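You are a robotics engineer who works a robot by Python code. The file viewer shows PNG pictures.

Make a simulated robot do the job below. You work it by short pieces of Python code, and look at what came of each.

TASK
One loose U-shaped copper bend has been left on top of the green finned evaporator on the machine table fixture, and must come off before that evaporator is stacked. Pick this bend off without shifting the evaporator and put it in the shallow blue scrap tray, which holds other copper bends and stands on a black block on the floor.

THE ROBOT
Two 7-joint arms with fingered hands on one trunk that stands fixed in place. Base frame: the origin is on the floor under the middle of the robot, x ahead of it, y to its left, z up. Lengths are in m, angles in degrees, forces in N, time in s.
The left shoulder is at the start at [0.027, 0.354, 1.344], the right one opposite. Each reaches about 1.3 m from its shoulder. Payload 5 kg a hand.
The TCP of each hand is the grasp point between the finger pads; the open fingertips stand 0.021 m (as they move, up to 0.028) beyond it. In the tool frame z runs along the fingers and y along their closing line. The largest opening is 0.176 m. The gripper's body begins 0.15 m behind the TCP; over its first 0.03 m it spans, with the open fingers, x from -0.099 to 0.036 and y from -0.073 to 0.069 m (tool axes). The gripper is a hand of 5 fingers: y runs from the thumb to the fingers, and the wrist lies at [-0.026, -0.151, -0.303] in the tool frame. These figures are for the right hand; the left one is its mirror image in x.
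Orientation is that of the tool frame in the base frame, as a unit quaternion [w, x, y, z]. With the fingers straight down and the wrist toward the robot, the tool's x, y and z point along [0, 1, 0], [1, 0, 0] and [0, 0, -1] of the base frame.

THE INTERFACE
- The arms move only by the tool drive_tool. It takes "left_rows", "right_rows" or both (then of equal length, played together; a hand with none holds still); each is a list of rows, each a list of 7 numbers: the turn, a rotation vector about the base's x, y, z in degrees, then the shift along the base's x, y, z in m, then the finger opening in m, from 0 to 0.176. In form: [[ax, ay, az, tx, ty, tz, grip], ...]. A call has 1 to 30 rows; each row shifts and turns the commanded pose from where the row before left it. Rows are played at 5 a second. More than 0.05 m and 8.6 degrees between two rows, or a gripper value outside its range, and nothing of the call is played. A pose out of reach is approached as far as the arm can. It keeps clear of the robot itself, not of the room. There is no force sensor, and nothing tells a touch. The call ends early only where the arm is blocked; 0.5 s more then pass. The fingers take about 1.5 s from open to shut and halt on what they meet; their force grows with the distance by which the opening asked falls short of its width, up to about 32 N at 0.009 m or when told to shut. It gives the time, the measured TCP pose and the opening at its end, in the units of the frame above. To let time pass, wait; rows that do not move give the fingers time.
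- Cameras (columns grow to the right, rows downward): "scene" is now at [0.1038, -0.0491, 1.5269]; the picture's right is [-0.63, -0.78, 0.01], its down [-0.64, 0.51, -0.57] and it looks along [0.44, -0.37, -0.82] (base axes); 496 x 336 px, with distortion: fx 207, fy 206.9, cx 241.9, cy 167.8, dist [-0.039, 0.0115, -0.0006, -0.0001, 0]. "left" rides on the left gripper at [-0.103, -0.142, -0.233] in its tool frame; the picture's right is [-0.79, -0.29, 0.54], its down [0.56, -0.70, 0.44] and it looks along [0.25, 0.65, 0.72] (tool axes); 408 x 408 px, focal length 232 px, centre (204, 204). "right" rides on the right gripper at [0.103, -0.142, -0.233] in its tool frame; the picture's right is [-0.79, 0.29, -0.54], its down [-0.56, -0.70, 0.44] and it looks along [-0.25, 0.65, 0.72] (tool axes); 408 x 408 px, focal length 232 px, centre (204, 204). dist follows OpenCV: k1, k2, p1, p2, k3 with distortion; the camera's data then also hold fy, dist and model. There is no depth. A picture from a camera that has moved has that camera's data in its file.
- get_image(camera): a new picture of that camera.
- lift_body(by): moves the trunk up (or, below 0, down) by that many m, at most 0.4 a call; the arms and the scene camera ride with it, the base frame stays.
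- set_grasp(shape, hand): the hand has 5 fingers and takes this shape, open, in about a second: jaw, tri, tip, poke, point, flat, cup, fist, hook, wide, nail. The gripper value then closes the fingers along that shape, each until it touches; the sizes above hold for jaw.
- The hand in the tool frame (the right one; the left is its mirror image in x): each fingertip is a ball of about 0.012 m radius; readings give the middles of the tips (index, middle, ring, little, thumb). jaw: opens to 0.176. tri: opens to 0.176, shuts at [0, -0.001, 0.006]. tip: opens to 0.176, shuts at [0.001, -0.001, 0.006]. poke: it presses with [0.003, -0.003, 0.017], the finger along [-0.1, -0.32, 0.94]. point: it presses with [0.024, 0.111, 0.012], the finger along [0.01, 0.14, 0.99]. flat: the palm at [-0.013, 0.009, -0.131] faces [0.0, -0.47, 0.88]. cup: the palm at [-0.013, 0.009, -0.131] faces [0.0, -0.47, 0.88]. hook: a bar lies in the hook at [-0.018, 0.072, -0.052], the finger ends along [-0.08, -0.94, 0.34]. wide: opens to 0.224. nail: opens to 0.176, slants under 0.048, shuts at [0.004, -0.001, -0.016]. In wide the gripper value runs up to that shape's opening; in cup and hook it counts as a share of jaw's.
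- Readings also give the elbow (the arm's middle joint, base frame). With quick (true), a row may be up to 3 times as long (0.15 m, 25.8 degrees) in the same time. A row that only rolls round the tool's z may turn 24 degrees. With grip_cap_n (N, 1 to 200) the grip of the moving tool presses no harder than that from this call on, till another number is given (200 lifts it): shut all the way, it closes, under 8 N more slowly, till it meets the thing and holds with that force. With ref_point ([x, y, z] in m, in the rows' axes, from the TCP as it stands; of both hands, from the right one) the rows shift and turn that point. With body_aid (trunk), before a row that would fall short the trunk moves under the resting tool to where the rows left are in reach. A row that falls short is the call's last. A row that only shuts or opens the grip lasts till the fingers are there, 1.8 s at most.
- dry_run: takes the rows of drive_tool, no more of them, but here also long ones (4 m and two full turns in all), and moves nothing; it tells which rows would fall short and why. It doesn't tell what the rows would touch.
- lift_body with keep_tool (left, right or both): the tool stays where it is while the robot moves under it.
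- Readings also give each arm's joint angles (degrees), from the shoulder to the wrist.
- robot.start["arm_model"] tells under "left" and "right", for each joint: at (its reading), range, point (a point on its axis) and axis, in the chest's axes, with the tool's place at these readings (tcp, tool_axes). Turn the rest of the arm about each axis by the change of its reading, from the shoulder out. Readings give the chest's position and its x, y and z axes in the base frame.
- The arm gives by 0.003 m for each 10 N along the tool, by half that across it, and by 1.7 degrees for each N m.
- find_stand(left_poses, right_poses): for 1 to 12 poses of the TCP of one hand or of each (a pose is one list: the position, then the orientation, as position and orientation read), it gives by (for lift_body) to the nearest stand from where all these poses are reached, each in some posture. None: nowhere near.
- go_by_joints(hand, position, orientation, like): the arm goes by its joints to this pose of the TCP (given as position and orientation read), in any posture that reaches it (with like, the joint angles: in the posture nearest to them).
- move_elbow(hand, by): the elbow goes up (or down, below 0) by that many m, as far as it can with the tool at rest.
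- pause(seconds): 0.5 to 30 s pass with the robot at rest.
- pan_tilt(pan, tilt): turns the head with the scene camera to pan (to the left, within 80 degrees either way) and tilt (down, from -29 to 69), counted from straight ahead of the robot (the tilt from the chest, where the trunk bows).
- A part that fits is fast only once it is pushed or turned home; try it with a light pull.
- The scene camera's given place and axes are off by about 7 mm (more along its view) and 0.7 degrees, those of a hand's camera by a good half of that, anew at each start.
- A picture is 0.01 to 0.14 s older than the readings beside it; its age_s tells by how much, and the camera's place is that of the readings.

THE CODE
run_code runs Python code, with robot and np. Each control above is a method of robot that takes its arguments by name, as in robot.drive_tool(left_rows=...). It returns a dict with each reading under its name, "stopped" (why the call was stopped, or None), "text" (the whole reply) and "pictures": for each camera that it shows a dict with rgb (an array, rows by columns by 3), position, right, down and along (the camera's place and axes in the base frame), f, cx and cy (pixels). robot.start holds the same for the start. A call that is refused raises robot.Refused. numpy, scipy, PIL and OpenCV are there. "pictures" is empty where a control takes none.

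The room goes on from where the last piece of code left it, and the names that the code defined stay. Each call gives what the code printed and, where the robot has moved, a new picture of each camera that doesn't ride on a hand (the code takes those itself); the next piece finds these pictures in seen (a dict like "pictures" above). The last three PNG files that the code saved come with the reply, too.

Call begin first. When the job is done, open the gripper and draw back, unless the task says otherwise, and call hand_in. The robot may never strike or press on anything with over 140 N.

Request:
begin()

```text
The code runs in /workdir/runs/start0.
clock: 0.0
left_position: [0.6613, -0.0358, 1.2957]
left_orientation: [-0.001, 0.707, 0.708, 0.0]
left_width: 0.1755
left_shape: jaw
left_fingertips: [[-0.0106, 0.1008, 0.0058], [0.019, 0.1002, 0.0073], [0.0479, 0.101, 0.0007], [0.0753, 0.0986, -0.0318], [0.0, -0.1006, 0.0045]]
left_joint angles: [102.7, 12.1, -69.9, 105.1, 67.0, -109.0, 84.4]
left_elbow: [0.5103, 0.4222, 1.4501]
right_position: [0.5176, -0.5254, 1.2967]
right_orientation: [-0.001, 0.707, 0.707, -0.002]
right_width: 0.1756
right_shape: jaw
right_fingertips: [[0.0112, 0.0993, 0.0062], [-0.0185, 0.0996, 0.0071], [-0.0475, 0.1007, -0.0002], [-0.0748, 0.0972, -0.0317], [0.0, -0.1008, 0.0044]]
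right_joint angles: [66.6, 82.9, -22.2, 132.3, 88.7, -98.2, 45.1]
right_elbow: [0.1097, -0.8499, 1.3435]
trunk travel left (down, up): [-0.503, 0.298]
chest position: [0.0263, -0.001, 1.3442]
chest axes: [[0.9991, -0.0003, -0.0433], [0.0003, 1.0, 0.0001], [0.0433, -0.0001, 0.9991]]
head pan, tilt: [-39.1, 54.4]
at 0 s; pictures: scene
```

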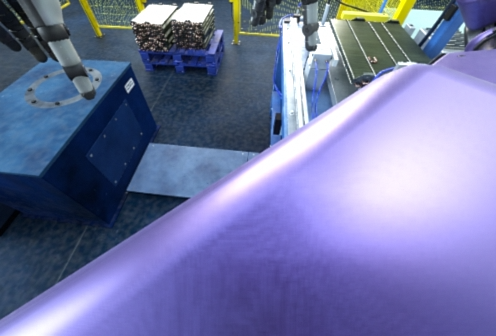

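```python
import numpy as np, cv2
from PIL import Image
print(robot.start.keys())
print(robot.start['arm_model'])
def save(p,name,s=2):
    im=Image.fromarray(p['rgb']); im=im.resize((im.width*s,im.height*s),Image.BICUBIC); im.save(name)
P={}
for c in ['scene','left','right']:
    r=robot.get_image(camera=c); p=r['pictures'][c]; P[c]=p
    print(c,{k:v for k,v in p.items() if k!='rgb'})
    save(p,c+'.png')
```

```text
dict_keys(['stopped', 'text', 'clock', 'left_position', 'left_orientation', 'left_width', 'left_shape', 'left_fingertips', 'left_joint angles', 'left_elbow', 'right_position', 'right_orientation', 'right_width', 'right_shape', 'right_fingertips', 'right_joint angles', 'right_elbow', 'trunk travel left (down, up)', 'chest position', 'chest axes', 'head pan, tilt', 'pictures', 'arm_model'])
{'left': {'at': [102.65, 12.13, -69.88, 105.06, 66.99, -109.01, 84.36], 'range': [[-66.0, 170.0], [-23.0, 147.0], [-147.0, 147.0], [2.0, 144.0], [-164.0, 164.0], [-115.0, 115.0], [-172.0, 172.0]], 'point': [[0.0007, 0.2685, -0.0001], [0.0007, 0.3543, -0.0001], [0.1431, 0.3857, 0.034], [0.4794, 0.4254, 0.1276], [0.4937, 0.2854, 0.1848], [0.4501, -0.0095, 0.2814], [0.4857, -0.0095, 0.2394]], 'axis': [[0.0, -1.0, 0.0001], [-0.233, 0.0001, 0.9725], [-0.9508, -0.2102, -0.2278], [0.2891, -0.3363, -0.8963], [0.1391, 0.9411, -0.3083], [-0.7588, -0.0987, -0.6438], [-0.6469, -0.0007, 0.7626]], 'slides': [False, False, False, False, False, False, False], 'tcp': [0.6181, -0.0356, -0.0121], 'tool_axes': [[-0.0008, 1.0, 0.0003], [0.9983, 0.0008, 0.0577], [0.0577, 0.0003, -0.9983]]}, 'right': {'at': [66.58, 82.86, -22.23, 132.27, 88.73, -98.21, 45.12], 'range': [[-66.0, 170.0], [-23.0, 147.0], [-147.0, 147.0], [2.0, 144.0], [-164.0, 164.0], [-115.0, 115.0], [-172.0, 172.0]], 'point': [[0.0007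, -0.2682, 0.0], [0.0007, -0.354, 0.0], [0.0179, -0.5026, -0.0071], [0.0838, -0.8476, 0.0023], [0.1695, -0.7699, 0.1008], [0.3081, -0.5498, 0.2755], [0.3436, -0.5499, 0.2335]], 'axis': [[0.0, -1.0, 0.0001], [-0.3842, -0.0001, -0.9232], [0.1147, -0.9923, -0.0476], [-0.7026, -0.1149, 0.7022], [0.4425, 0.7023, 0.5577], [0.5415, -0.7049, 0.4581], [0.6443, -0.002, -0.7647]], 'slides': [False, False, False, False, False, False, False], 'tcp': [0.4751, -0.5243, -0.0185], 'tool_axes': [[0.0005, 1.0, -0.0022], [0.9985, -0.0004, 0.0543], [0.0543, -0.0022, -0.9985]]}}
scene {'position': array([ 0.1038, -0.0491,  1.5269]), 'right': array([-0.6304, -0.7762,  0.009 ]), 'down': array([-0.6396,  0.5128, -0.5727]), 'along': array([ 0.44  , -0.3668, -0.8197]), 'f': 207.0, 'cx': 241.9, 'cy': 167.8, 'fy': 206.9, 'dist': array([-0.039 ,  0.0115, -0.0006, -0.0001,  0.    ]), 'model': 'radial', 'age_s': 0.022}
left {'position': array([ 0.5203, -0.1384,  1.5277]), 'right': array([-0.2853, -0.7913, -0.5408]), 'down': array([-0.7026,  0.5564, -0.4437]), 'along': array([ 0.652 ,  0.2533, -0.7147]), 'f': 231.5, 'cx': 204.0, 'cy': 204.0, 'age_s': 0.027}
right {'position': array([ 0.3788, -0.4204,  1.5318]), 'right': array([ 0.2889, -0.7911,  0.5393]), 'down': array([-0.7039, -0.5573, -0.4405]), 'along': array([ 0.6489, -0.2523, -0.7177]), 'f': 231.5, 'cx': 204.0, 'cy': 204.0, 'age_s': 0.031}
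at 0 s; pictures: scene.png, left.png, right.png
```

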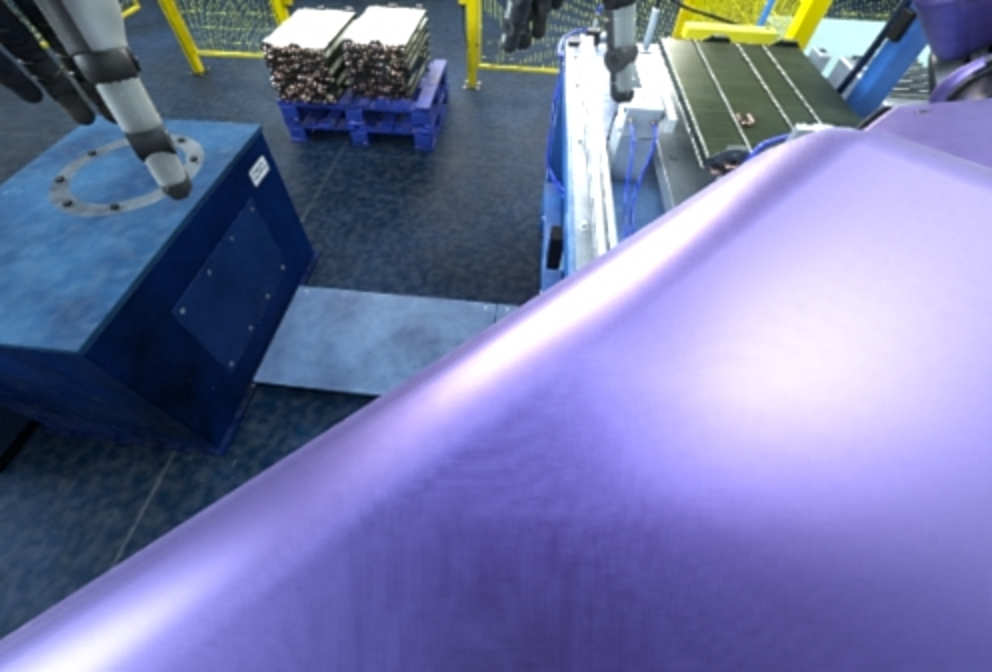

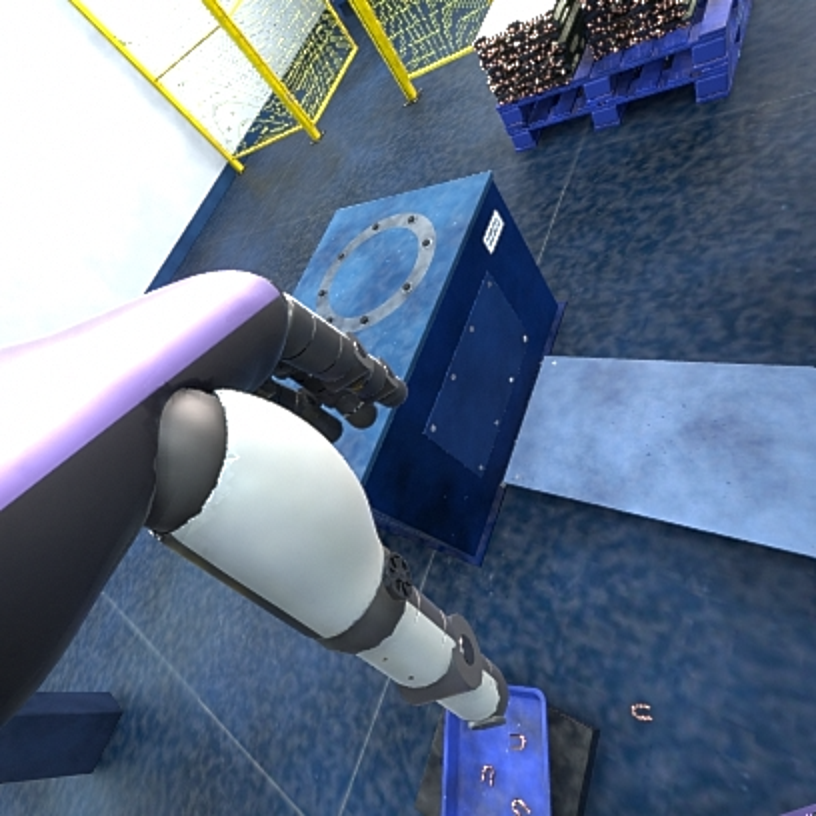

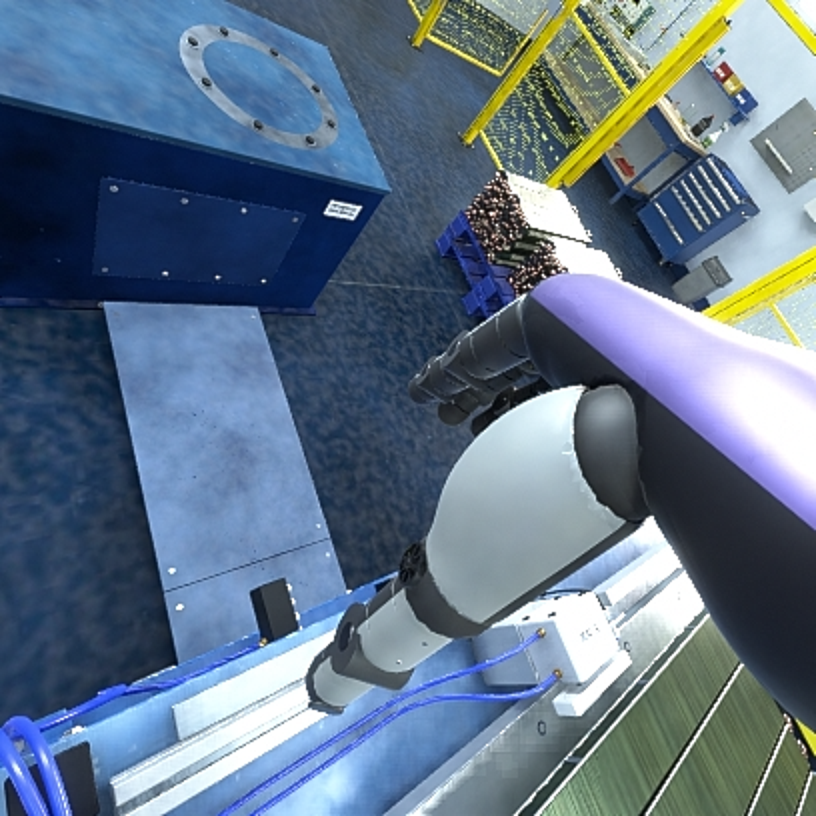

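```python
def shot(c,name=None,s=2):
    r=robot.get_image(camera=c); p=r['pictures'][c]
    save(p,name or c+'.png',s); return p
r=robot.pan_tilt(pan=0,tilt=69); print(r['text'])
A=shot('scene','a.png')
r=robot.pan_tilt(pan=-65,tilt=35)
B=shot('scene','b.png')
r=robot.pan_tilt(pan=-30,tilt=25)
C=shot('scene','c.png')
for p in (A,B,C): print({k:v for k,v in p.items() if k!='rgb'})
```

```text
clock: 1.4
left_position: [0.6613, -0.0356, 1.2949]
left_orientation: [-0.001, 0.707, 0.708, 0.001]
left_width: 0.1755
left_shape: jaw
left_fingertips: [[-0.0106, 0.1008, 0.0058], [0.019, 0.1002, 0.0073], [0.0479, 0.101, 0.0007], [0.0753, 0.0986, -0.0318], [0.0, -0.1006, 0.0045]]
left_joint angles: [102.6, 12.2, -69.9, 105.1, 67.0, -109.0, 84.3]
left_elbow: [0.514, 0.4242, 1.4483]
right_position: [0.519, -0.5244, 1.2974]
right_orientation: [-0.001, 0.707, 0.707, -0.003]
right_width: 0.1756
right_shape: jaw
right_fingertips: [[0.0112, 0.0993, 0.0062], [-0.0185, 0.0996, 0.0071], [-0.0475, 0.1007, -0.0002], [-0.0748, 0.0972, -0.0317], [0.0, -0.1008, 0.0044]]
right_joint angles: [66.5, 82.6, -22.2, 132.4, 88.6, -98.5, 45.3]
right_elbow: [0.1138, -0.8463, 1.34]
trunk travel left (down, up): [-0.503, 0.298]
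chest position: [0.0261, -0.001, 1.3442]
chest axes: [[0.9991, -0.0003, -0.0432], [0.0003, 1.0, 0.0001], [0.0432, -0.0001, 0.9991]]
head pan, tilt: [0.1, 68.7]
{'position': array([ 1.0210e-01, -2.0000e-04,  1.5098e+00]), 'right': array([ 9.e-04, -1.e+00, -1.e-04]), 'down': array([-9.368e-01, -8.000e-04, -3.497e-01]), 'along': array([ 3.497e-01,  5.000e-04, -9.368e-01]), 'f': 207.0, 'cx': 241.9, 'cy': 167.8, 'fy': 206.9, 'dist': array([-0.039 ,  0.0115, -0.0006, -0.0001,  0.    ]), 'model': 'radial', 'age_s': 0.04}
{'position': array([ 0.084 , -0.0862,  1.5568]), 'right': array([-0.9061, -0.4229,  0.0129]), 'down': array([-0.2538,  0.519 , -0.8162]), 'along': array([ 0.3385, -0.7428, -0.5776]), 'f': 207.0, 'cx': 241.9, 'cy': 167.8, 'fy': 206.9, 'dist': array([-0.039 ,  0.0115, -0.0006, -0.0001,  0.    ]), 'model': 'radial', 'age_s': 0.034}
{'position': array([ 0.1303, -0.0501,  1.573 ]), 'right': array([-0.5003, -0.8658,  0.007 ]), 'down': array([-0.3787,  0.2115, -0.9011]), 'along': array([ 0.7787, -0.4534, -0.4336]), 'f': 207.0, 'cx': 241.9, 'cy': 167.8, 'fy': 206.9, 'dist': array([-0.039 ,  0.0115, -0.0006, -0.0001,  0.    ]), 'model': 'radial', 'age_s': 0.045}
at 5 s; pictures: scene, a.png, b.png, c.png
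```

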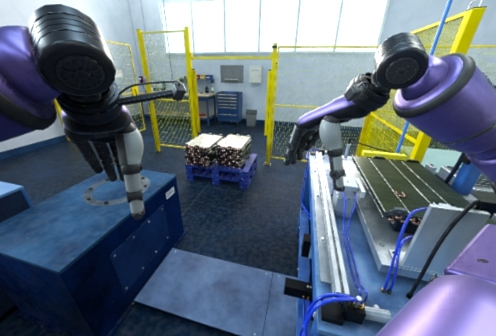

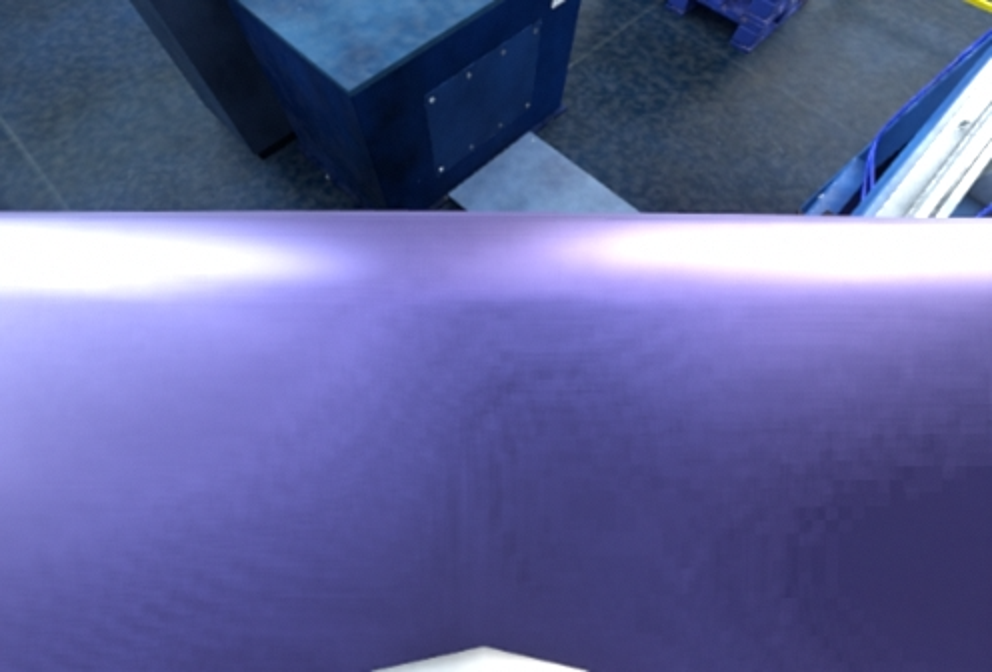

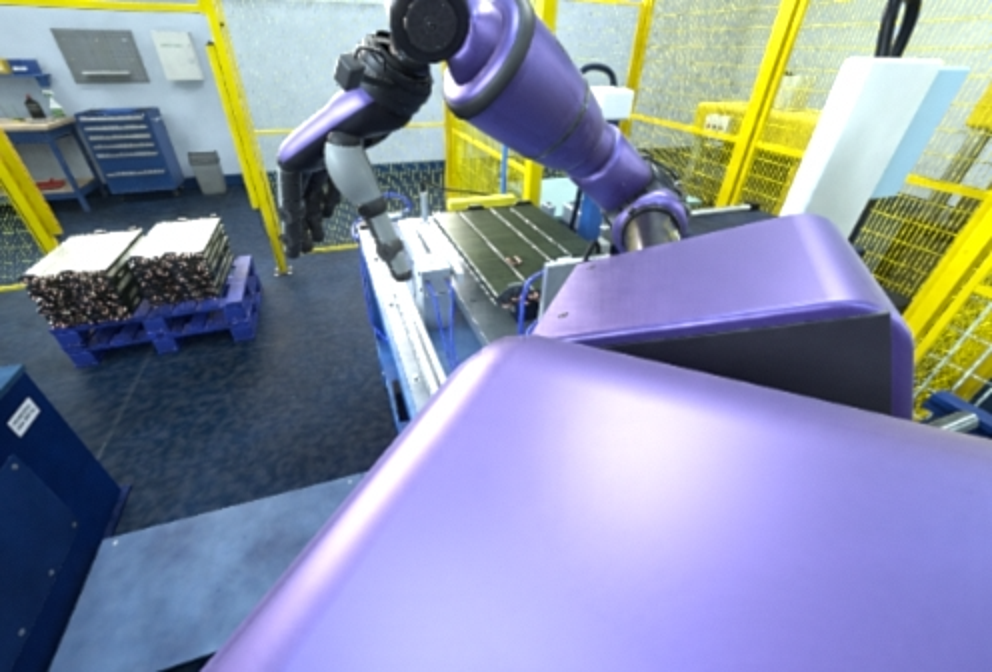

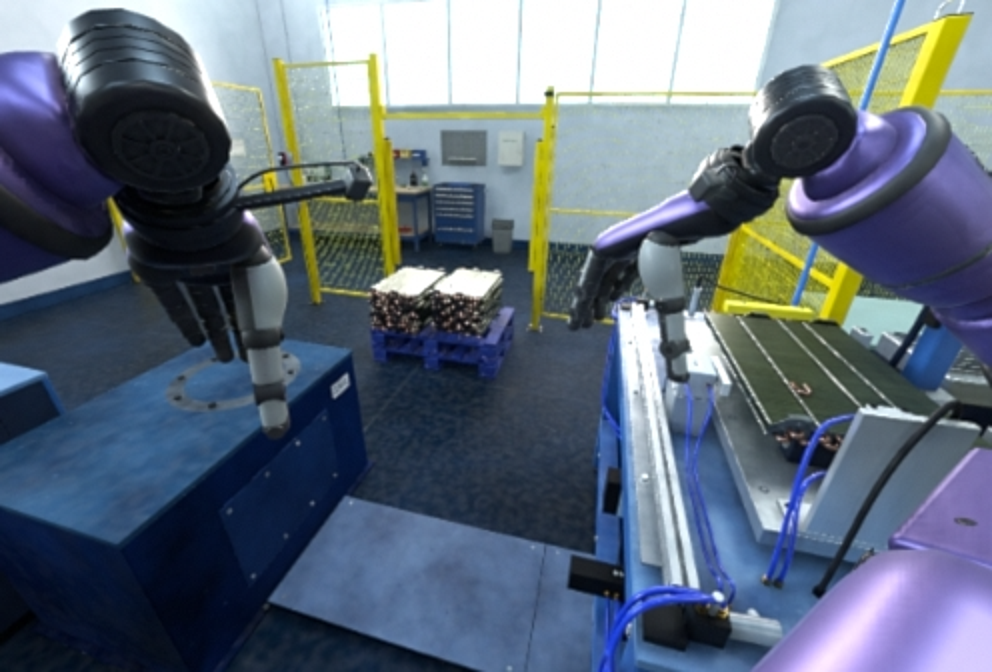

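```python
from scipy.spatial.transform import Rotation as R
def ray(p,u,v):
    x=(u-p['cx'])/p['f']; y=(v-p['cy'])/p.get('fy',p['f'])
    if 'dist' in p:
        K=np.array([[p['f'],0,p['cx']],[0,p['fy'],p['cy']],[0,0,1]])
        x,y=cv2.undistortPoints(np.array([[[u,v]]],float),K,np.array(p['dist']))[0,0]
    d=p['along']+x*p['right']+y*p['down']; return np.array(p['position']),d/np.linalg.norm(d)
def proj(p,X):
    d=np.array(X)-p['position']; c=np.array([d@p['right'],d@p['down'],d@p['along']])
    if 'dist' in p:
        K=np.array([[p['f'],0,p['cx']],[0,p['fy'],p['cy']],[0,0,1]])
        return cv2.projectPoints(c[None],np.zeros(3),np.zeros(3),K,np.array(p['dist']))[0][0,0]
    return np.array([p['cx']+p['f']*c[0]/c[2],p['cy']+p['f']*c[1]/c[2]])
def tri(obs):
    M=np.zeros((3,3));b=np.zeros(3)
    for p,u,v in obs:
        o,d=ray(p,u,v);Q=np.eye(3)-np.outer(d,d);M+=Q;b+=Q@o
    X=np.linalg.solve(M,b)
    return X,[np.round(proj(p,X)-[u,v],1) for p,u,v in obs]
def onz(p,u,v,z):
    o,d=ray(p,u,v);return o+d*(z-o[2])/d[2]
np.set_printoptions(precision=4,suppress=True)
print(tri([(P['scene'],372.5,60),(B,257,130.5),(C,399.5,194)]))
for z in (1.1,1.05,1.0,.9,.8): print(z,onz(C,399.5,194,z),onz(P['scene'],372.5,60,z))
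# white cylinder hose fittings
print(tri([(C,712/2,386/2),(P['right'],557/2,677/2),(P['scene'],660/2,122/2)]))
for z in (0,.2,.3,.4,.5): print('tray',z,onz(P['left'],250,380,z))
print(onz(P['left'],320,356,0))
def crop(p,u,v,h,name,s=None):
    im=Image.fromarray(p['rgb']).crop((int(u-h),int(v-h),int(u+h),int(v+h))); s=s or int(800/(2*h)); im.resize((im.width*s,im.height*s),Image.BICUBIC).save(name)
crop(C,410,200,70,'a.png')
crop(P['left'],260,360,70,'b.png')
```

```text
(array([ 0.4387, -1.056 ,  1.0759]), [array([-1.1, -0.2]), array([0.2, 0.2]), array([1., 0.])])
1.1 [ 0.4262 -1.0038  1.1   ] [ 0.4171 -1.0045  1.1   ]
1.05 [ 0.4574 -1.1046  1.05  ] [ 0.4538 -1.1164  1.05  ]
1.0 [ 0.4887 -1.2054  1.    ] [ 0.4905 -1.2283  1.    ]
0.9 [ 0.5513 -1.407   0.9   ] [ 0.5639 -1.4521  0.9   ]
0.8 [ 0.6138 -1.6086  0.8   ] [ 0.6373 -1.6759  0.8   ]
(array([ 0.5683, -0.9253,  1.0542]), [array([-0.4, -0.5]), array([2.2, 5.4]), array([-2.6,  0.5])])
tray 0 [0.6009 0.5455 0.    ]
tray 0.2 [0.5903 0.456  0.2   ]
tray 0.3 [0.585  0.4112 0.3   ]
tray 0.4 [0.5798 0.3664 0.4   ]
tray 0.5 [0.5745 0.3217 0.5   ]
[0.5774 0.1273 0.    ]
at 5 s; pictures: a.png, b.png
```

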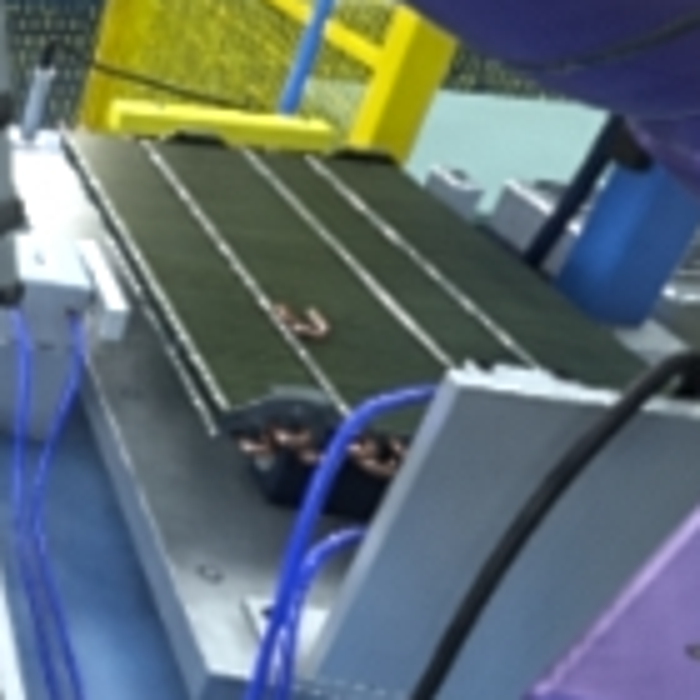

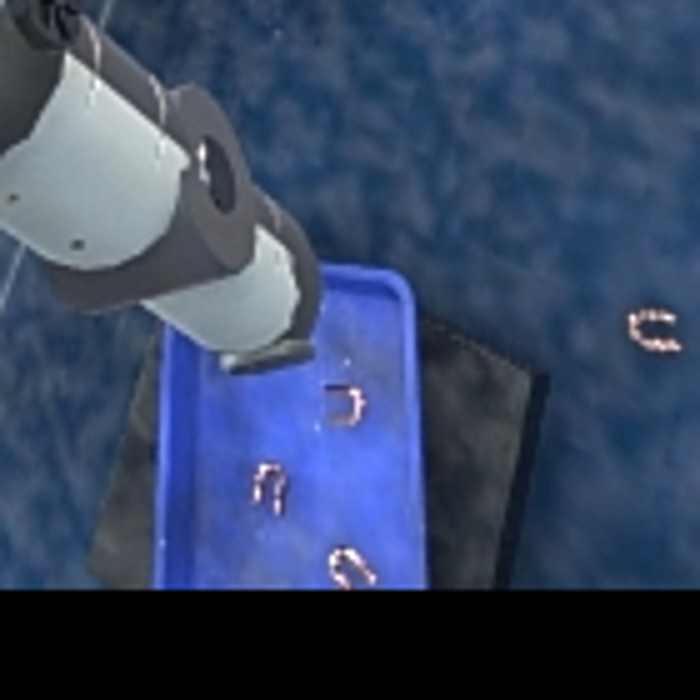

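```python
r=robot.pan_tilt(pan=-80,tilt=12)
D=shot('scene','a.png')
r=robot.pan_tilt(pan=50,tilt=35)
E=shot('scene','b.png')
r=robot.pan_tilt(pan=-58,tilt=15)
F=shot('scene','c.png')
```

```text
at 11 s; pictures: scene, a.png, b.png, c.png
```

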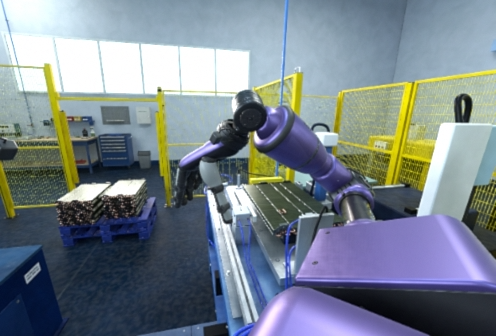

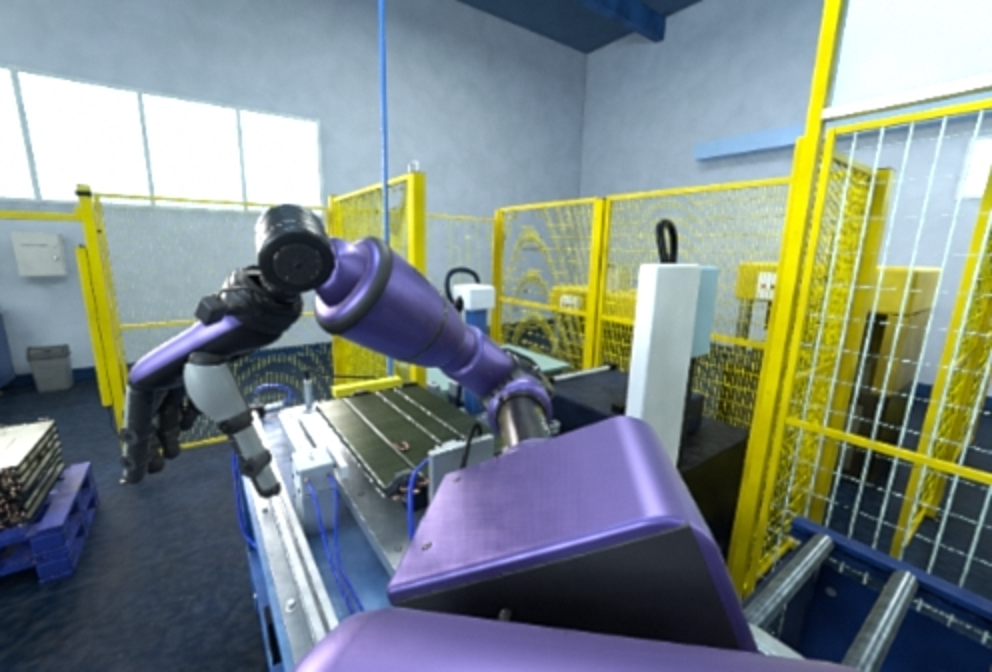

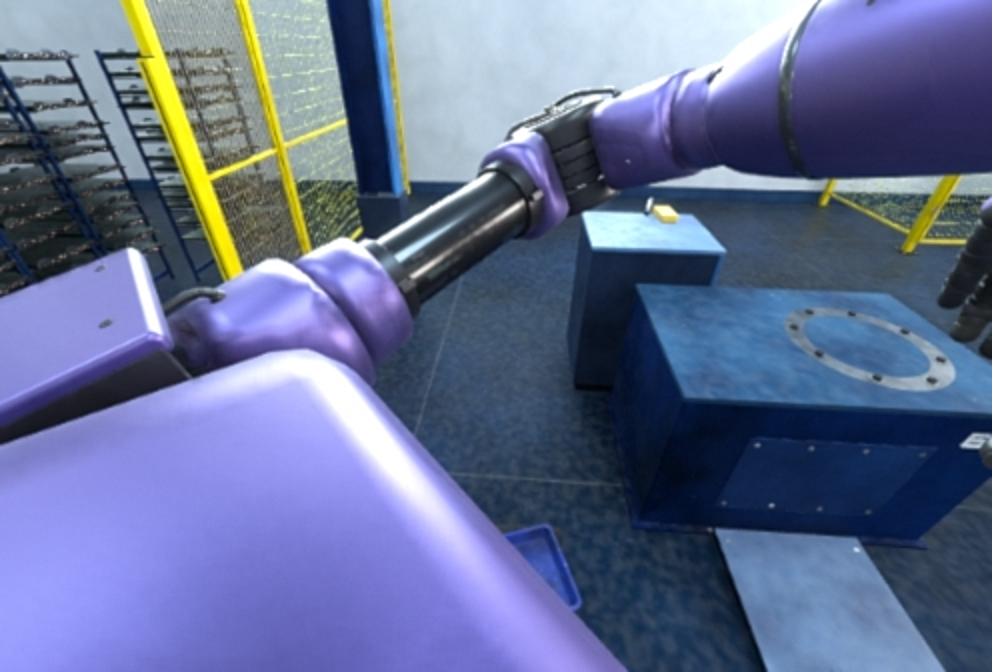

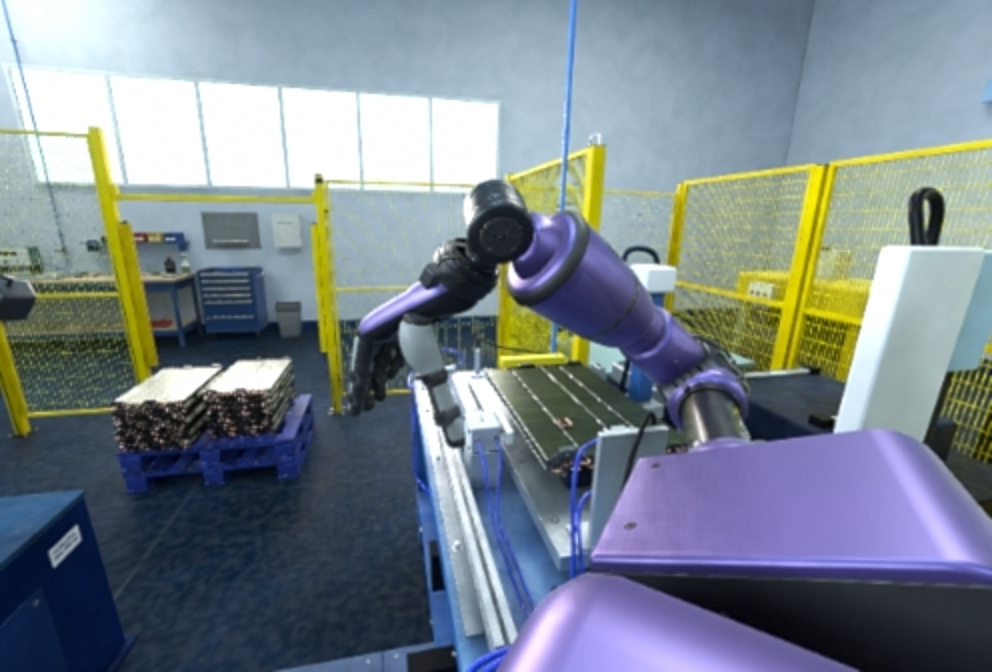

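```python
S={}
def upd(r):
    for k,v in r.items():
        if k not in('pictures','text'): S[k]=v
    return r
def q2R(q): return R.from_quat([q[1],q[2],q[3],q[0]])
def R2q(r):
    q=r.as_quat(); return [float(q[3]),float(q[0]),float(q[1]),float(q[2])]
R0=R.from_matrix(np.array([[0,1,0],[1,0,0],[0,0,-1]],float).T)
def ori(yaw,pitch=0,roll=0):
    # yaw about base z; pitch>0 tips fingers forward(+tool y side)
    return R.from_euler('z',yaw,degrees=True)*R.from_euler('y',-pitch,degrees=True)*R.from_euler('x',roll,degrees=True)*R0
def pose(h): return np.array(S[h+'_position']),q2R(S[h+'_orientation'])
def mkrows(h,p,Rt,g,step=0.03,ang=6,start=None):
    p0,Rc=start or pose(h)
    dp=np.array(p)-p0; dr=(Rt*Rc.inv()).as_rotvec(degrees=True) if Rt is not None else np.zeros(3)
    n=int(max(1,np.ceil(np.linalg.norm(dp)/step),np.ceil(np.linalg.norm(dr)/ang)))
    return [[*map(float,dr/n),*map(float,dp/n),float(g)] for i in range(n)]
def show(h):
    print(h,S[h+'_position'],S[h+'_orientation'],'w',S[h+'_width'],'J',S[h+'_joint angles'],'elb',S[h+'_elbow'],'chest',S['chest position'],'stopped',S.get('stopped'),'t',S['clock'])
def move(h,p,Rt,g,step=0.03,ang=6,**kw):
    rows=mkrows(h,p,Rt,g,step,ang)
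    for i in range(0,len(rows),30):
        r=upd(robot.drive_tool(**{h+'_rows':rows[i:i+30]},**kw))
        if r['stopped']: print(r['text']);break
    show(h); return r
def dry(h,p,Rt,g=0.1,start=None):
    rows=mkrows(h,p,Rt,g,0.05,8,start)
    r=robot.dry_run(**{h+'_rows':rows[:30]}); print(r['text']); return r
upd(robot.pause(seconds=0.5)); show('right'); show('left')
r=dry('right',[0.5,-0.9,1.33],ori(-60))
print(r.keys())
for yaw in (-120,-90,-60,-30,0):
    print(yaw,robot.find_stand(right_poses=[[0.44,-1.06,1.075]+R2q(ori(yaw)),[0.44,-1.06,1.25]+R2q(ori(yaw))])['text'])
for z in (0.2,0.3,0.4):
  for yaw in (0,45,90):
    print('tray',z,yaw,robot.find_stand(right_poses=[[0.56,0.42,z]+R2q(ori(yaw))])['text'])
```

```text
right [0.5191, -0.5243, 1.2973] [-0.001, 0.707, 0.707, -0.003] w 0.1756 J [66.5, 82.6, -22.2, 132.4, 88.6, -98.5, 45.3] elb [0.111, -0.8466, 1.3404] chest [0.0261, -0.001, 1.3442] stopped None t 11.5
left [0.6613, -0.0354, 1.2949] [-0.001, 0.707, 0.708, 0.001] w 0.1755 J [102.6, 12.2, -69.9, 105.0, 67.0, -109.0, 84.3] elb [0.514, 0.4242, 1.4483] chest [0.0261, -0.001, 1.3442] stopped None t 11.5
every row is in reach
right fingertips at the last pose, as now bent (base frame): [[0.557, -0.982, 1.325], [0.531, -0.997, 1.324], [0.507, -1.012, 1.331], [0.482, -1.023, 1.363], [0.447, -0.813, 1.326]]
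dict_keys(['stopped', 'text', 'every row is in reach', 'right fingertips at the last pose, as now bent (base frame)', 'pictures'])
-120 by: 0.0
-90 by: 0.0
-60 by: 0.0
-30 by: 0.0
0 by: 0.1
tray 0.2 0 by: None
tray 0.2 45 by: -0.5
tray 0.2 90 by: -0.5
tray 0.3 0 by: None
tray 0.3 45 by: -0.5
tray 0.3 90 by: -0.4
tray 0.4 0 by: None
tray 0.4 45 by: -0.5
tray 0.4 90 by: -0.4
at 11 s; pictures: scene
```

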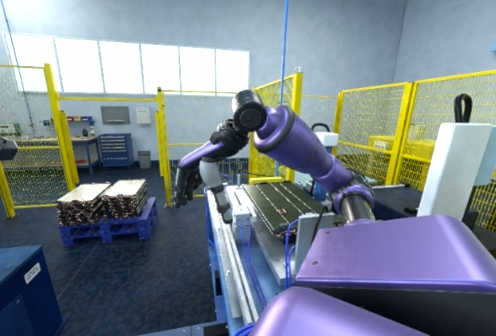

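```python
move('right',[0.5,-0.85,1.34],ori(-55),0.176)
V1=shot('right','a.png')
G=shot('scene','b.png')
```

```text
right [0.4971, -0.849, 1.3405] [-0.008, 0.954, 0.299, 0.001] w 0.1756 J [61.0, 98.9, -23.9, 111.4, 72.6, -105.9, 61.0] elb [-0.0069, -0.8467, 1.4053] chest [0.0268, -0.0001, 1.3432] stopped None t 14.1
at 14 s; pictures: scene, a.png, b.png
```

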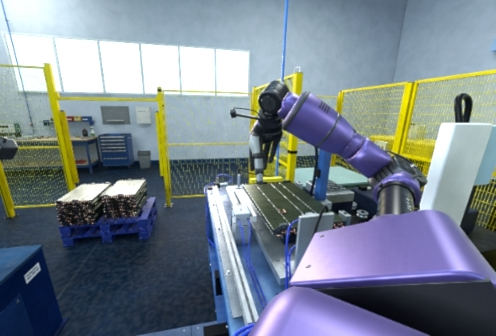

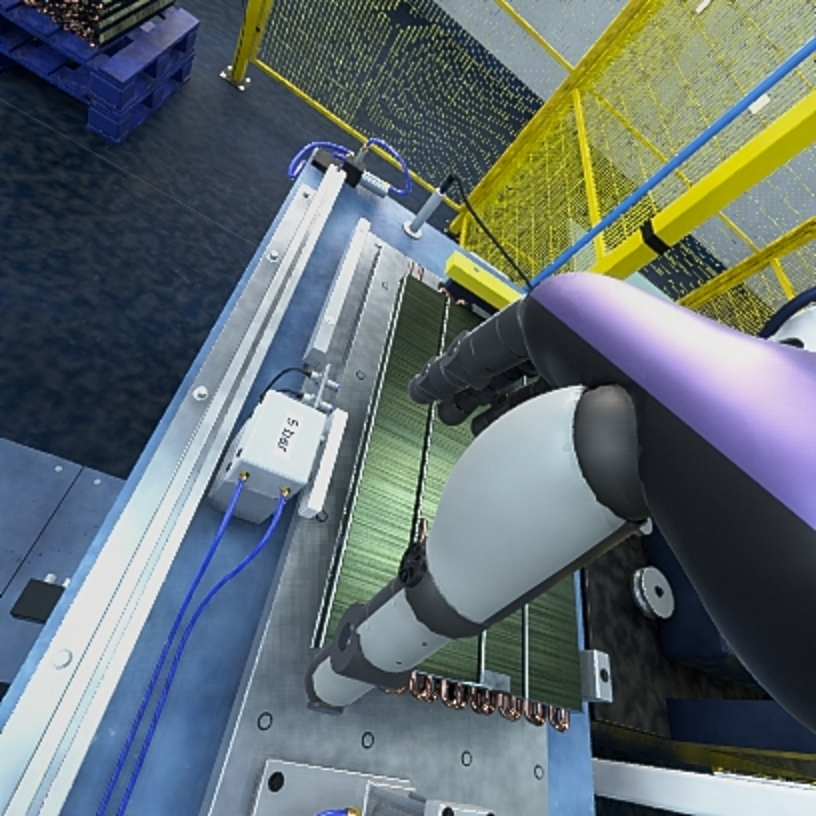

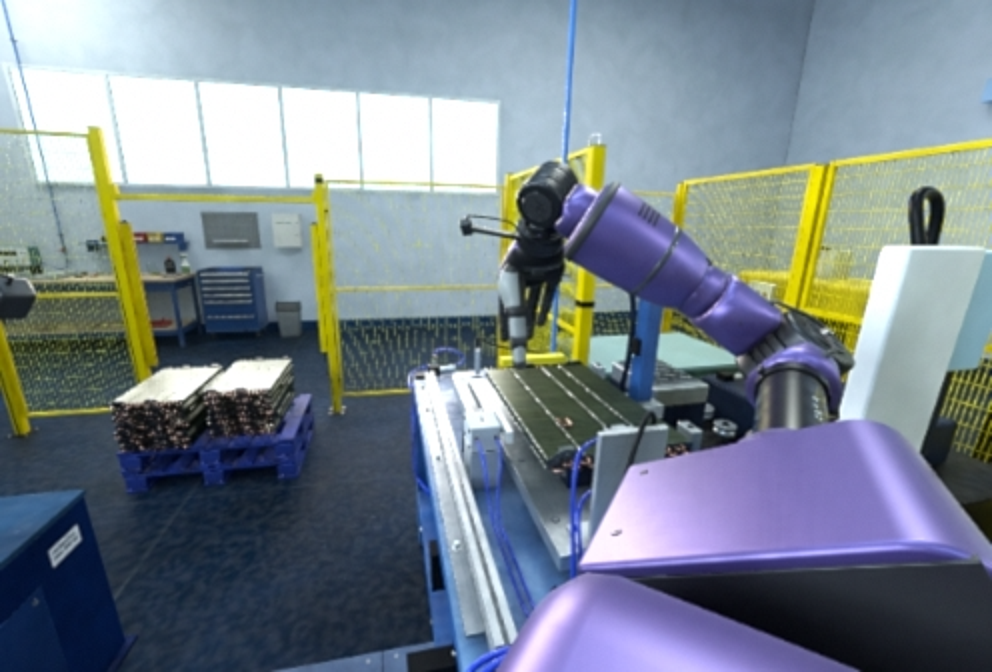

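```python
r=upd(robot.set_grasp(shape='nail',hand='right')); print(r['text'])
move('right',[0.42,-0.98,1.28],ori(-60),0.176)
V2=shot('right','a.png')
print(proj(V2,[0.44,-1.06,1.075]))
```

```text
clock: 15.0
left_position: [0.6615, -0.0354, 1.2948]
left_orientation: [-0.001, 0.707, 0.708, 0.001]
left_width: 0.1755
left_shape: jaw
left_fingertips: [[-0.0106, 0.1008, 0.0058], [0.019, 0.1002, 0.0073], [0.0479, 0.101, 0.0007], [0.0753, 0.0986, -0.0318], [0.0, -0.1006, 0.0045]]
left_joint angles: [102.7, 12.2, -69.8, 105.0, 67.0, -109.0, 84.2]
left_elbow: [0.5112, 0.4264, 1.4481]
right_position: [0.4993, -0.8495, 1.3402]
right_orientation: [-0.001, 0.954, 0.299, -0.003]
right_width: 0.1679
right_shape: nail
right_fingertips: [[-0.0001, 0.0995, 0.0048], [-0.0157, -0.0057, -0.0752], [-0.0451, -0.0129, -0.0887], [-0.065, -0.0149, -0.0981], [0.0, -0.1008, 0.0044]]
right_joint angles: [60.8, 98.3, -23.4, 111.8, 71.6, -106.6, 60.8]
right_elbow: [-0.0075, -0.8499, 1.4006]
trunk travel left (down, up): [-0.503, 0.298]
chest position: [0.027, 0.0002, 1.3432]
chest axes: [[0.9991, -0.0001, -0.0435], [0.0001, 1.0, 0.0], [0.0435, 0.0, 0.9991]]
head pan, tilt: [-57.9, 14.9]
right [0.419, -0.9799, 1.2791] [0.002, 0.966, 0.259, 0.003] w 0.1679 J [67.4, 116.5, -47.3, 108.3, 76.2, -83.8, 55.8] elb [-0.1452, -0.8137, 1.449] chest [0.0258, 0.0001, 1.3446] stopped None t 17.4
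[170.0324 254.9787]
at 17 s; pictures: scene, a.png
```

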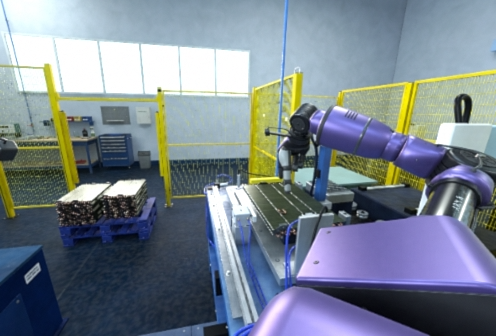

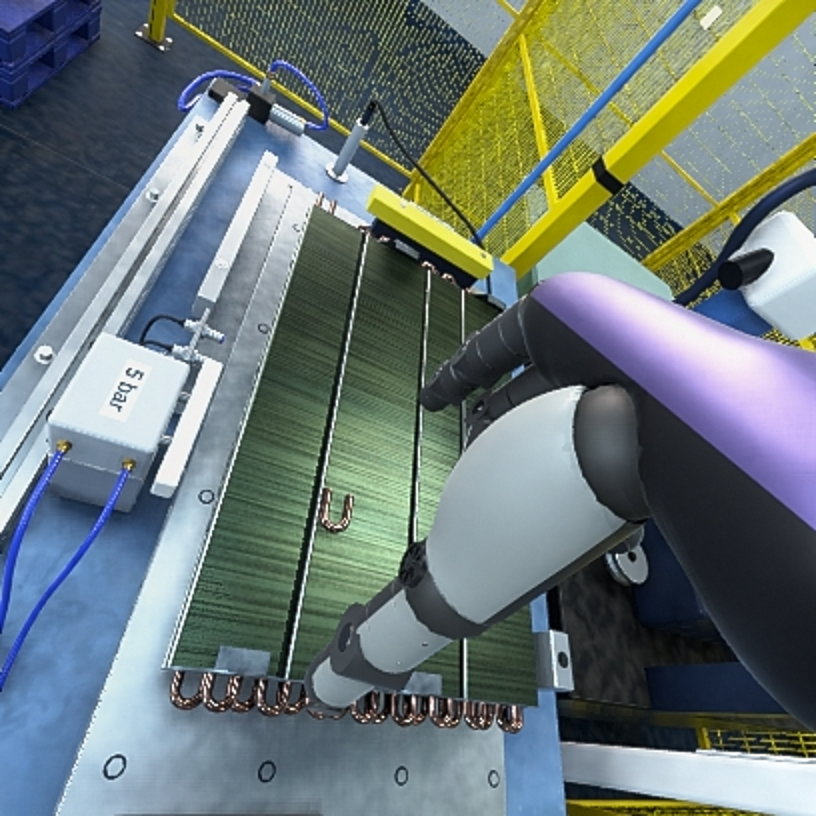

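```python
print('white col',tri([(D,641/2,265/2),(F,881/2,248/2),(B,845/2,58/2)]))
print('fence',tri([(D,823/2,112/2),(B,990/2,0/2)]))
print(tri([(V2,168,256),(C,399.5,194),(F,564/2,422/2),(D,402/2,447/2)]))
crop(V2,168,256,25,'a.png')
robot.pan_tilt(pan=-80,tilt=10)
H=shot('scene','b.png')
```

```text
white col (array([-0.1749, -1.3627,  1.5537]), [array([-0.3,  0.1]), array([ 0.9, -0.5]), array([-0.4,  0.4])])
fence (array([0.1371, 0.0538, 1.5504]), [array([-7.7, -5.2]), array([ 9.2, 10.3])])
(array([ 0.4416, -1.0522,  1.078 ]), [array([-0.5, -0.3]), array([ 0.1, -0.4]), array([0.3, 0.3]), array([0. , 0.1])])
at 21 s; pictures: scene, a.png, b.png
```

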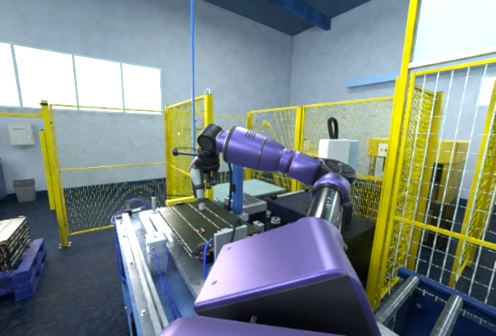

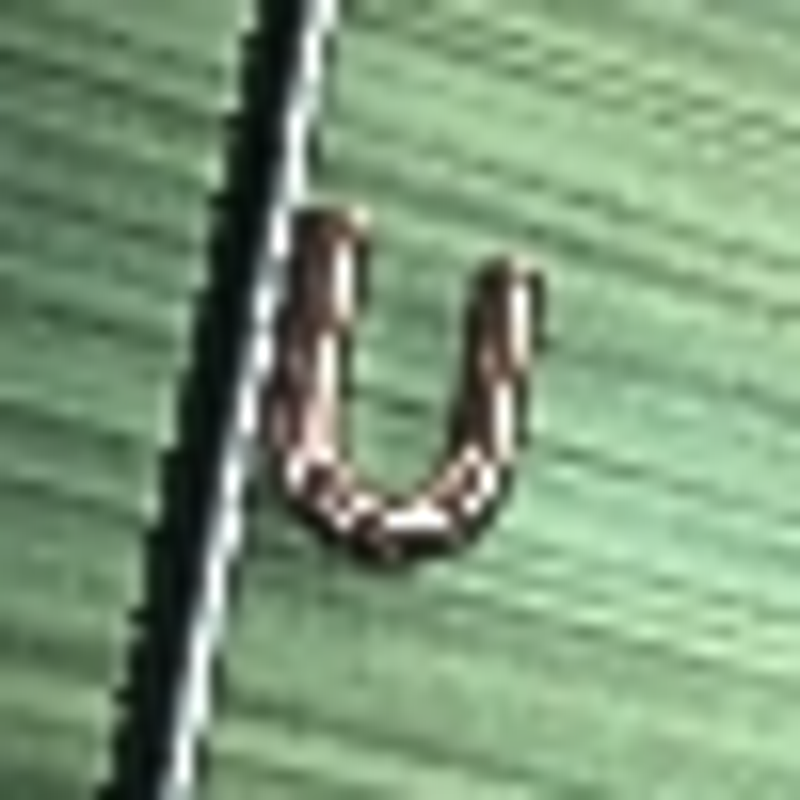

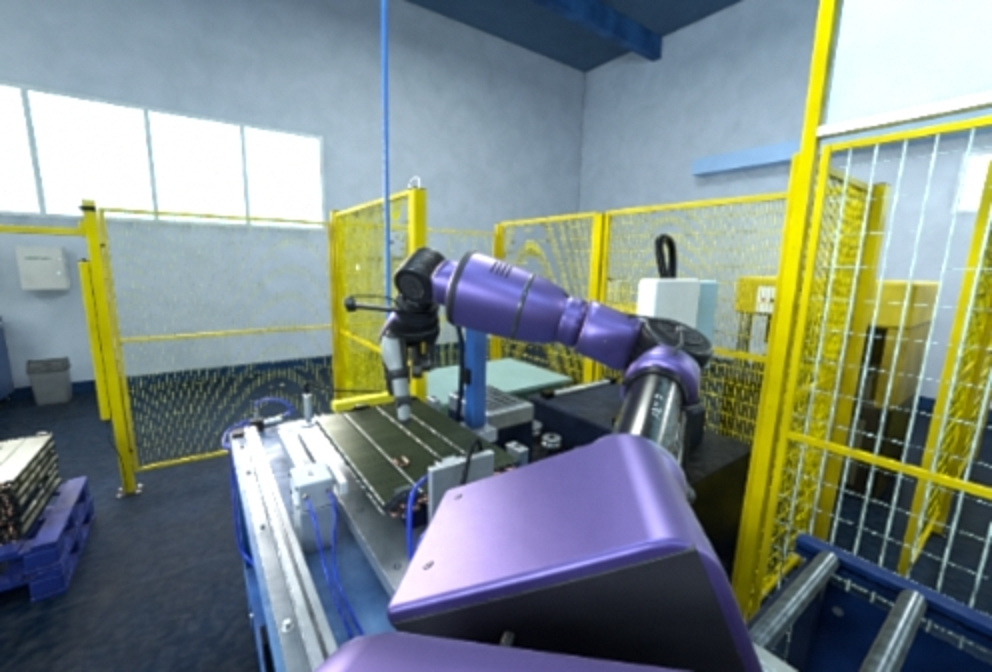

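```python
print('fence',tri([(D,790/2,420/2),(B,910/2,178/2)]))
def c2p(u,v,cu,cv,h,s): return (int(cu-h)+u/s-0.5, int(cv-h)+v/s-0.5)
pts={'L':(333,208),'R':(512,258),'apex':(392,540),'L2':(305,420),'R2':(488,440)}
W={k:onz(V2,*c2p(*v,168,256,25,16),1.078) for k,v in pts.items()}
print(W)
for a,b in (('L','L2'),('R','R2'),('L','R')):
    d=W[a]-W[b]; print(a,b,np.linalg.norm(d),np.degrees(np.arctan2(d[1],d[0])))
d=(W['L']+W['R'])/2-W['apex'];print(np.linalg.norm(d),np.degrees(np.arctan2(d[1],d[0])))
g1=onz(V2,286/2,675/2,1.075);g2=onz(V2,366/2,232/2,1.075);d=g2-g1;print(g1,g2,np.degrees(np.arctan2(d[1],d[0])))
for yaw in (10,20,30,-150,-160):
    print(yaw,robot.find_stand(right_poses=[[0.44,-1.05,1.075]+R2q(ori(yaw)),[0.44,-1.05,1.2]+R2q(ori(yaw))])['text'])
dry('right',[0.44,-1.05,1.22],ori(25));
dry('right',[0.44,-1.05,1.22],ori(-155));
```

```text
fence (array([ 0.0295, -0.1883,  1.5514]), [array([-46.2,  22.3]), array([ 96.6, -37.9])])
{'L': array([ 0.468 , -1.0591,  1.078 ]), 'R': array([ 0.4498, -1.0783,  1.078 ]), 'apex': array([ 0.4274, -1.041 ,  1.078 ]), 'L2': array([ 0.4463, -1.0394,  1.078 ]), 'R2': array([ 0.4312, -1.0605,  1.078 ])}
L L2 0.029299703466225693 -42.159511771829415
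R R2 0.02582343114408901 -43.836102871179165
L R 0.026475652259148077 46.65377908855973
0.041977567290529746 -41.33059681323091
[ 0.3477 -0.9327  1.075 ] [ 0.7892 -1.3643  1.075 ] -44.35547676237049
10 by: 0.0
20 by: 0.0
30 by: 0.0
-150 by: 0.0
-160 by: 0.0
every row is in reach
right fingertips at the last pose, as now bent (base frame): [[0.53, -1.008, 1.216], [0.441, -1.068, 1.304], [0.447, -1.095, 1.318], [0.454, -1.114, 1.329], [0.348, -1.094, 1.217]]
every row is in reach
right fingertips at the last pose, as now bent (base frame): [[0.351, -1.092, 1.217], [0.44, -1.032, 1.305], [0.434, -1.005, 1.319], [0.427, -0.987, 1.33], [0.533, -1.006, 1.218]]
at 23 s; pictures: scene
```

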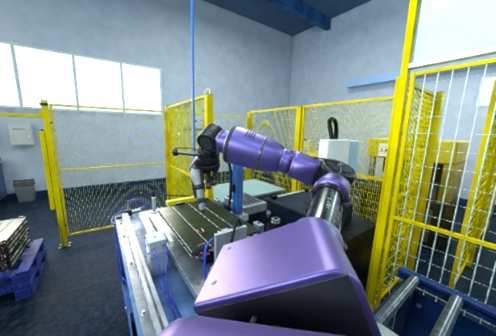

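```python
dry('right',[0.445,-1.055,1.25],ori(-132));
dry('right',[0.445,-1.055,1.07],ori(-132));
move('right',[0.43,-1.02,1.25],ori(-95),0.176)
V3=shot('right','a.png')
print(proj(V3,[0.445,-1.055,1.078]))
```

```text
every row is in reach
right fingertips at the last pose, as now bent (base frame): [[0.379, -1.129, 1.247], [0.438, -1.039, 1.335], [0.422, -1.017, 1.349], [0.408, -1.003, 1.36], [0.513, -0.979, 1.248]]
every row is in reach
right fingertips at the last pose, as now bent (base frame): [[0.379, -1.129, 1.067], [0.438, -1.039, 1.155], [0.422, -1.017, 1.169], [0.408, -1.003, 1.18], [0.513, -0.979, 1.068]]
right [0.4305, -1.0198, 1.2506] [0.0, 0.999, -0.044, 0.001] w 0.1679 J [56.8, 105.6, -38.9, 101.2, 64.1, -104.9, 86.3] elb [-0.0453, -0.8431, 1.4325] chest [0.0259, 0.0004, 1.3446] stopped None t 26.6
[149.3663 259.6668]
at 27 s; pictures: scene, a.png
```

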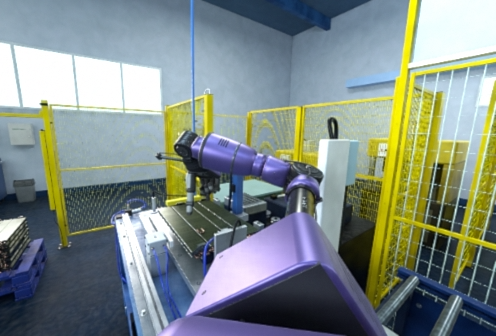

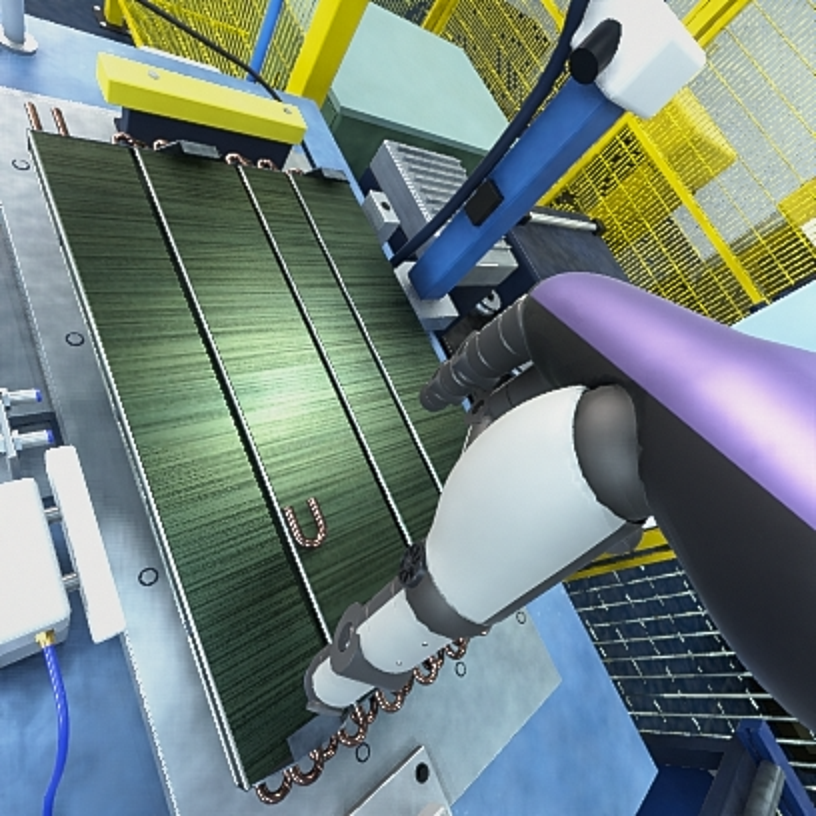

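```python
move('right',[0.445,-1.055,1.22],ori(-132),0.176)
V4=shot('right','a.png')
print(proj(V4,[0.445,-1.055,1.078]))
crop(V3,152,260,25,'b.png')
u,v=proj(V4,[0.445,-1.055,1.078]); crop(V4,round(u),round(v),25,'c.png')
```

```text
right [0.4452, -1.0559, 1.2188] [-0.001, 0.934, -0.357, -0.005] w 0.1679 J [4.5, 106.6, -1.3, 82.6, 74.0, -112.9, 116.6] elb [0.0571, -0.8319, 1.49] chest [0.0254, -0.0015, 1.3461] stopped None t 31.2
[154.6989 278.0723]
at 31 s; pictures: scene, a.png, b.png, c.png
```

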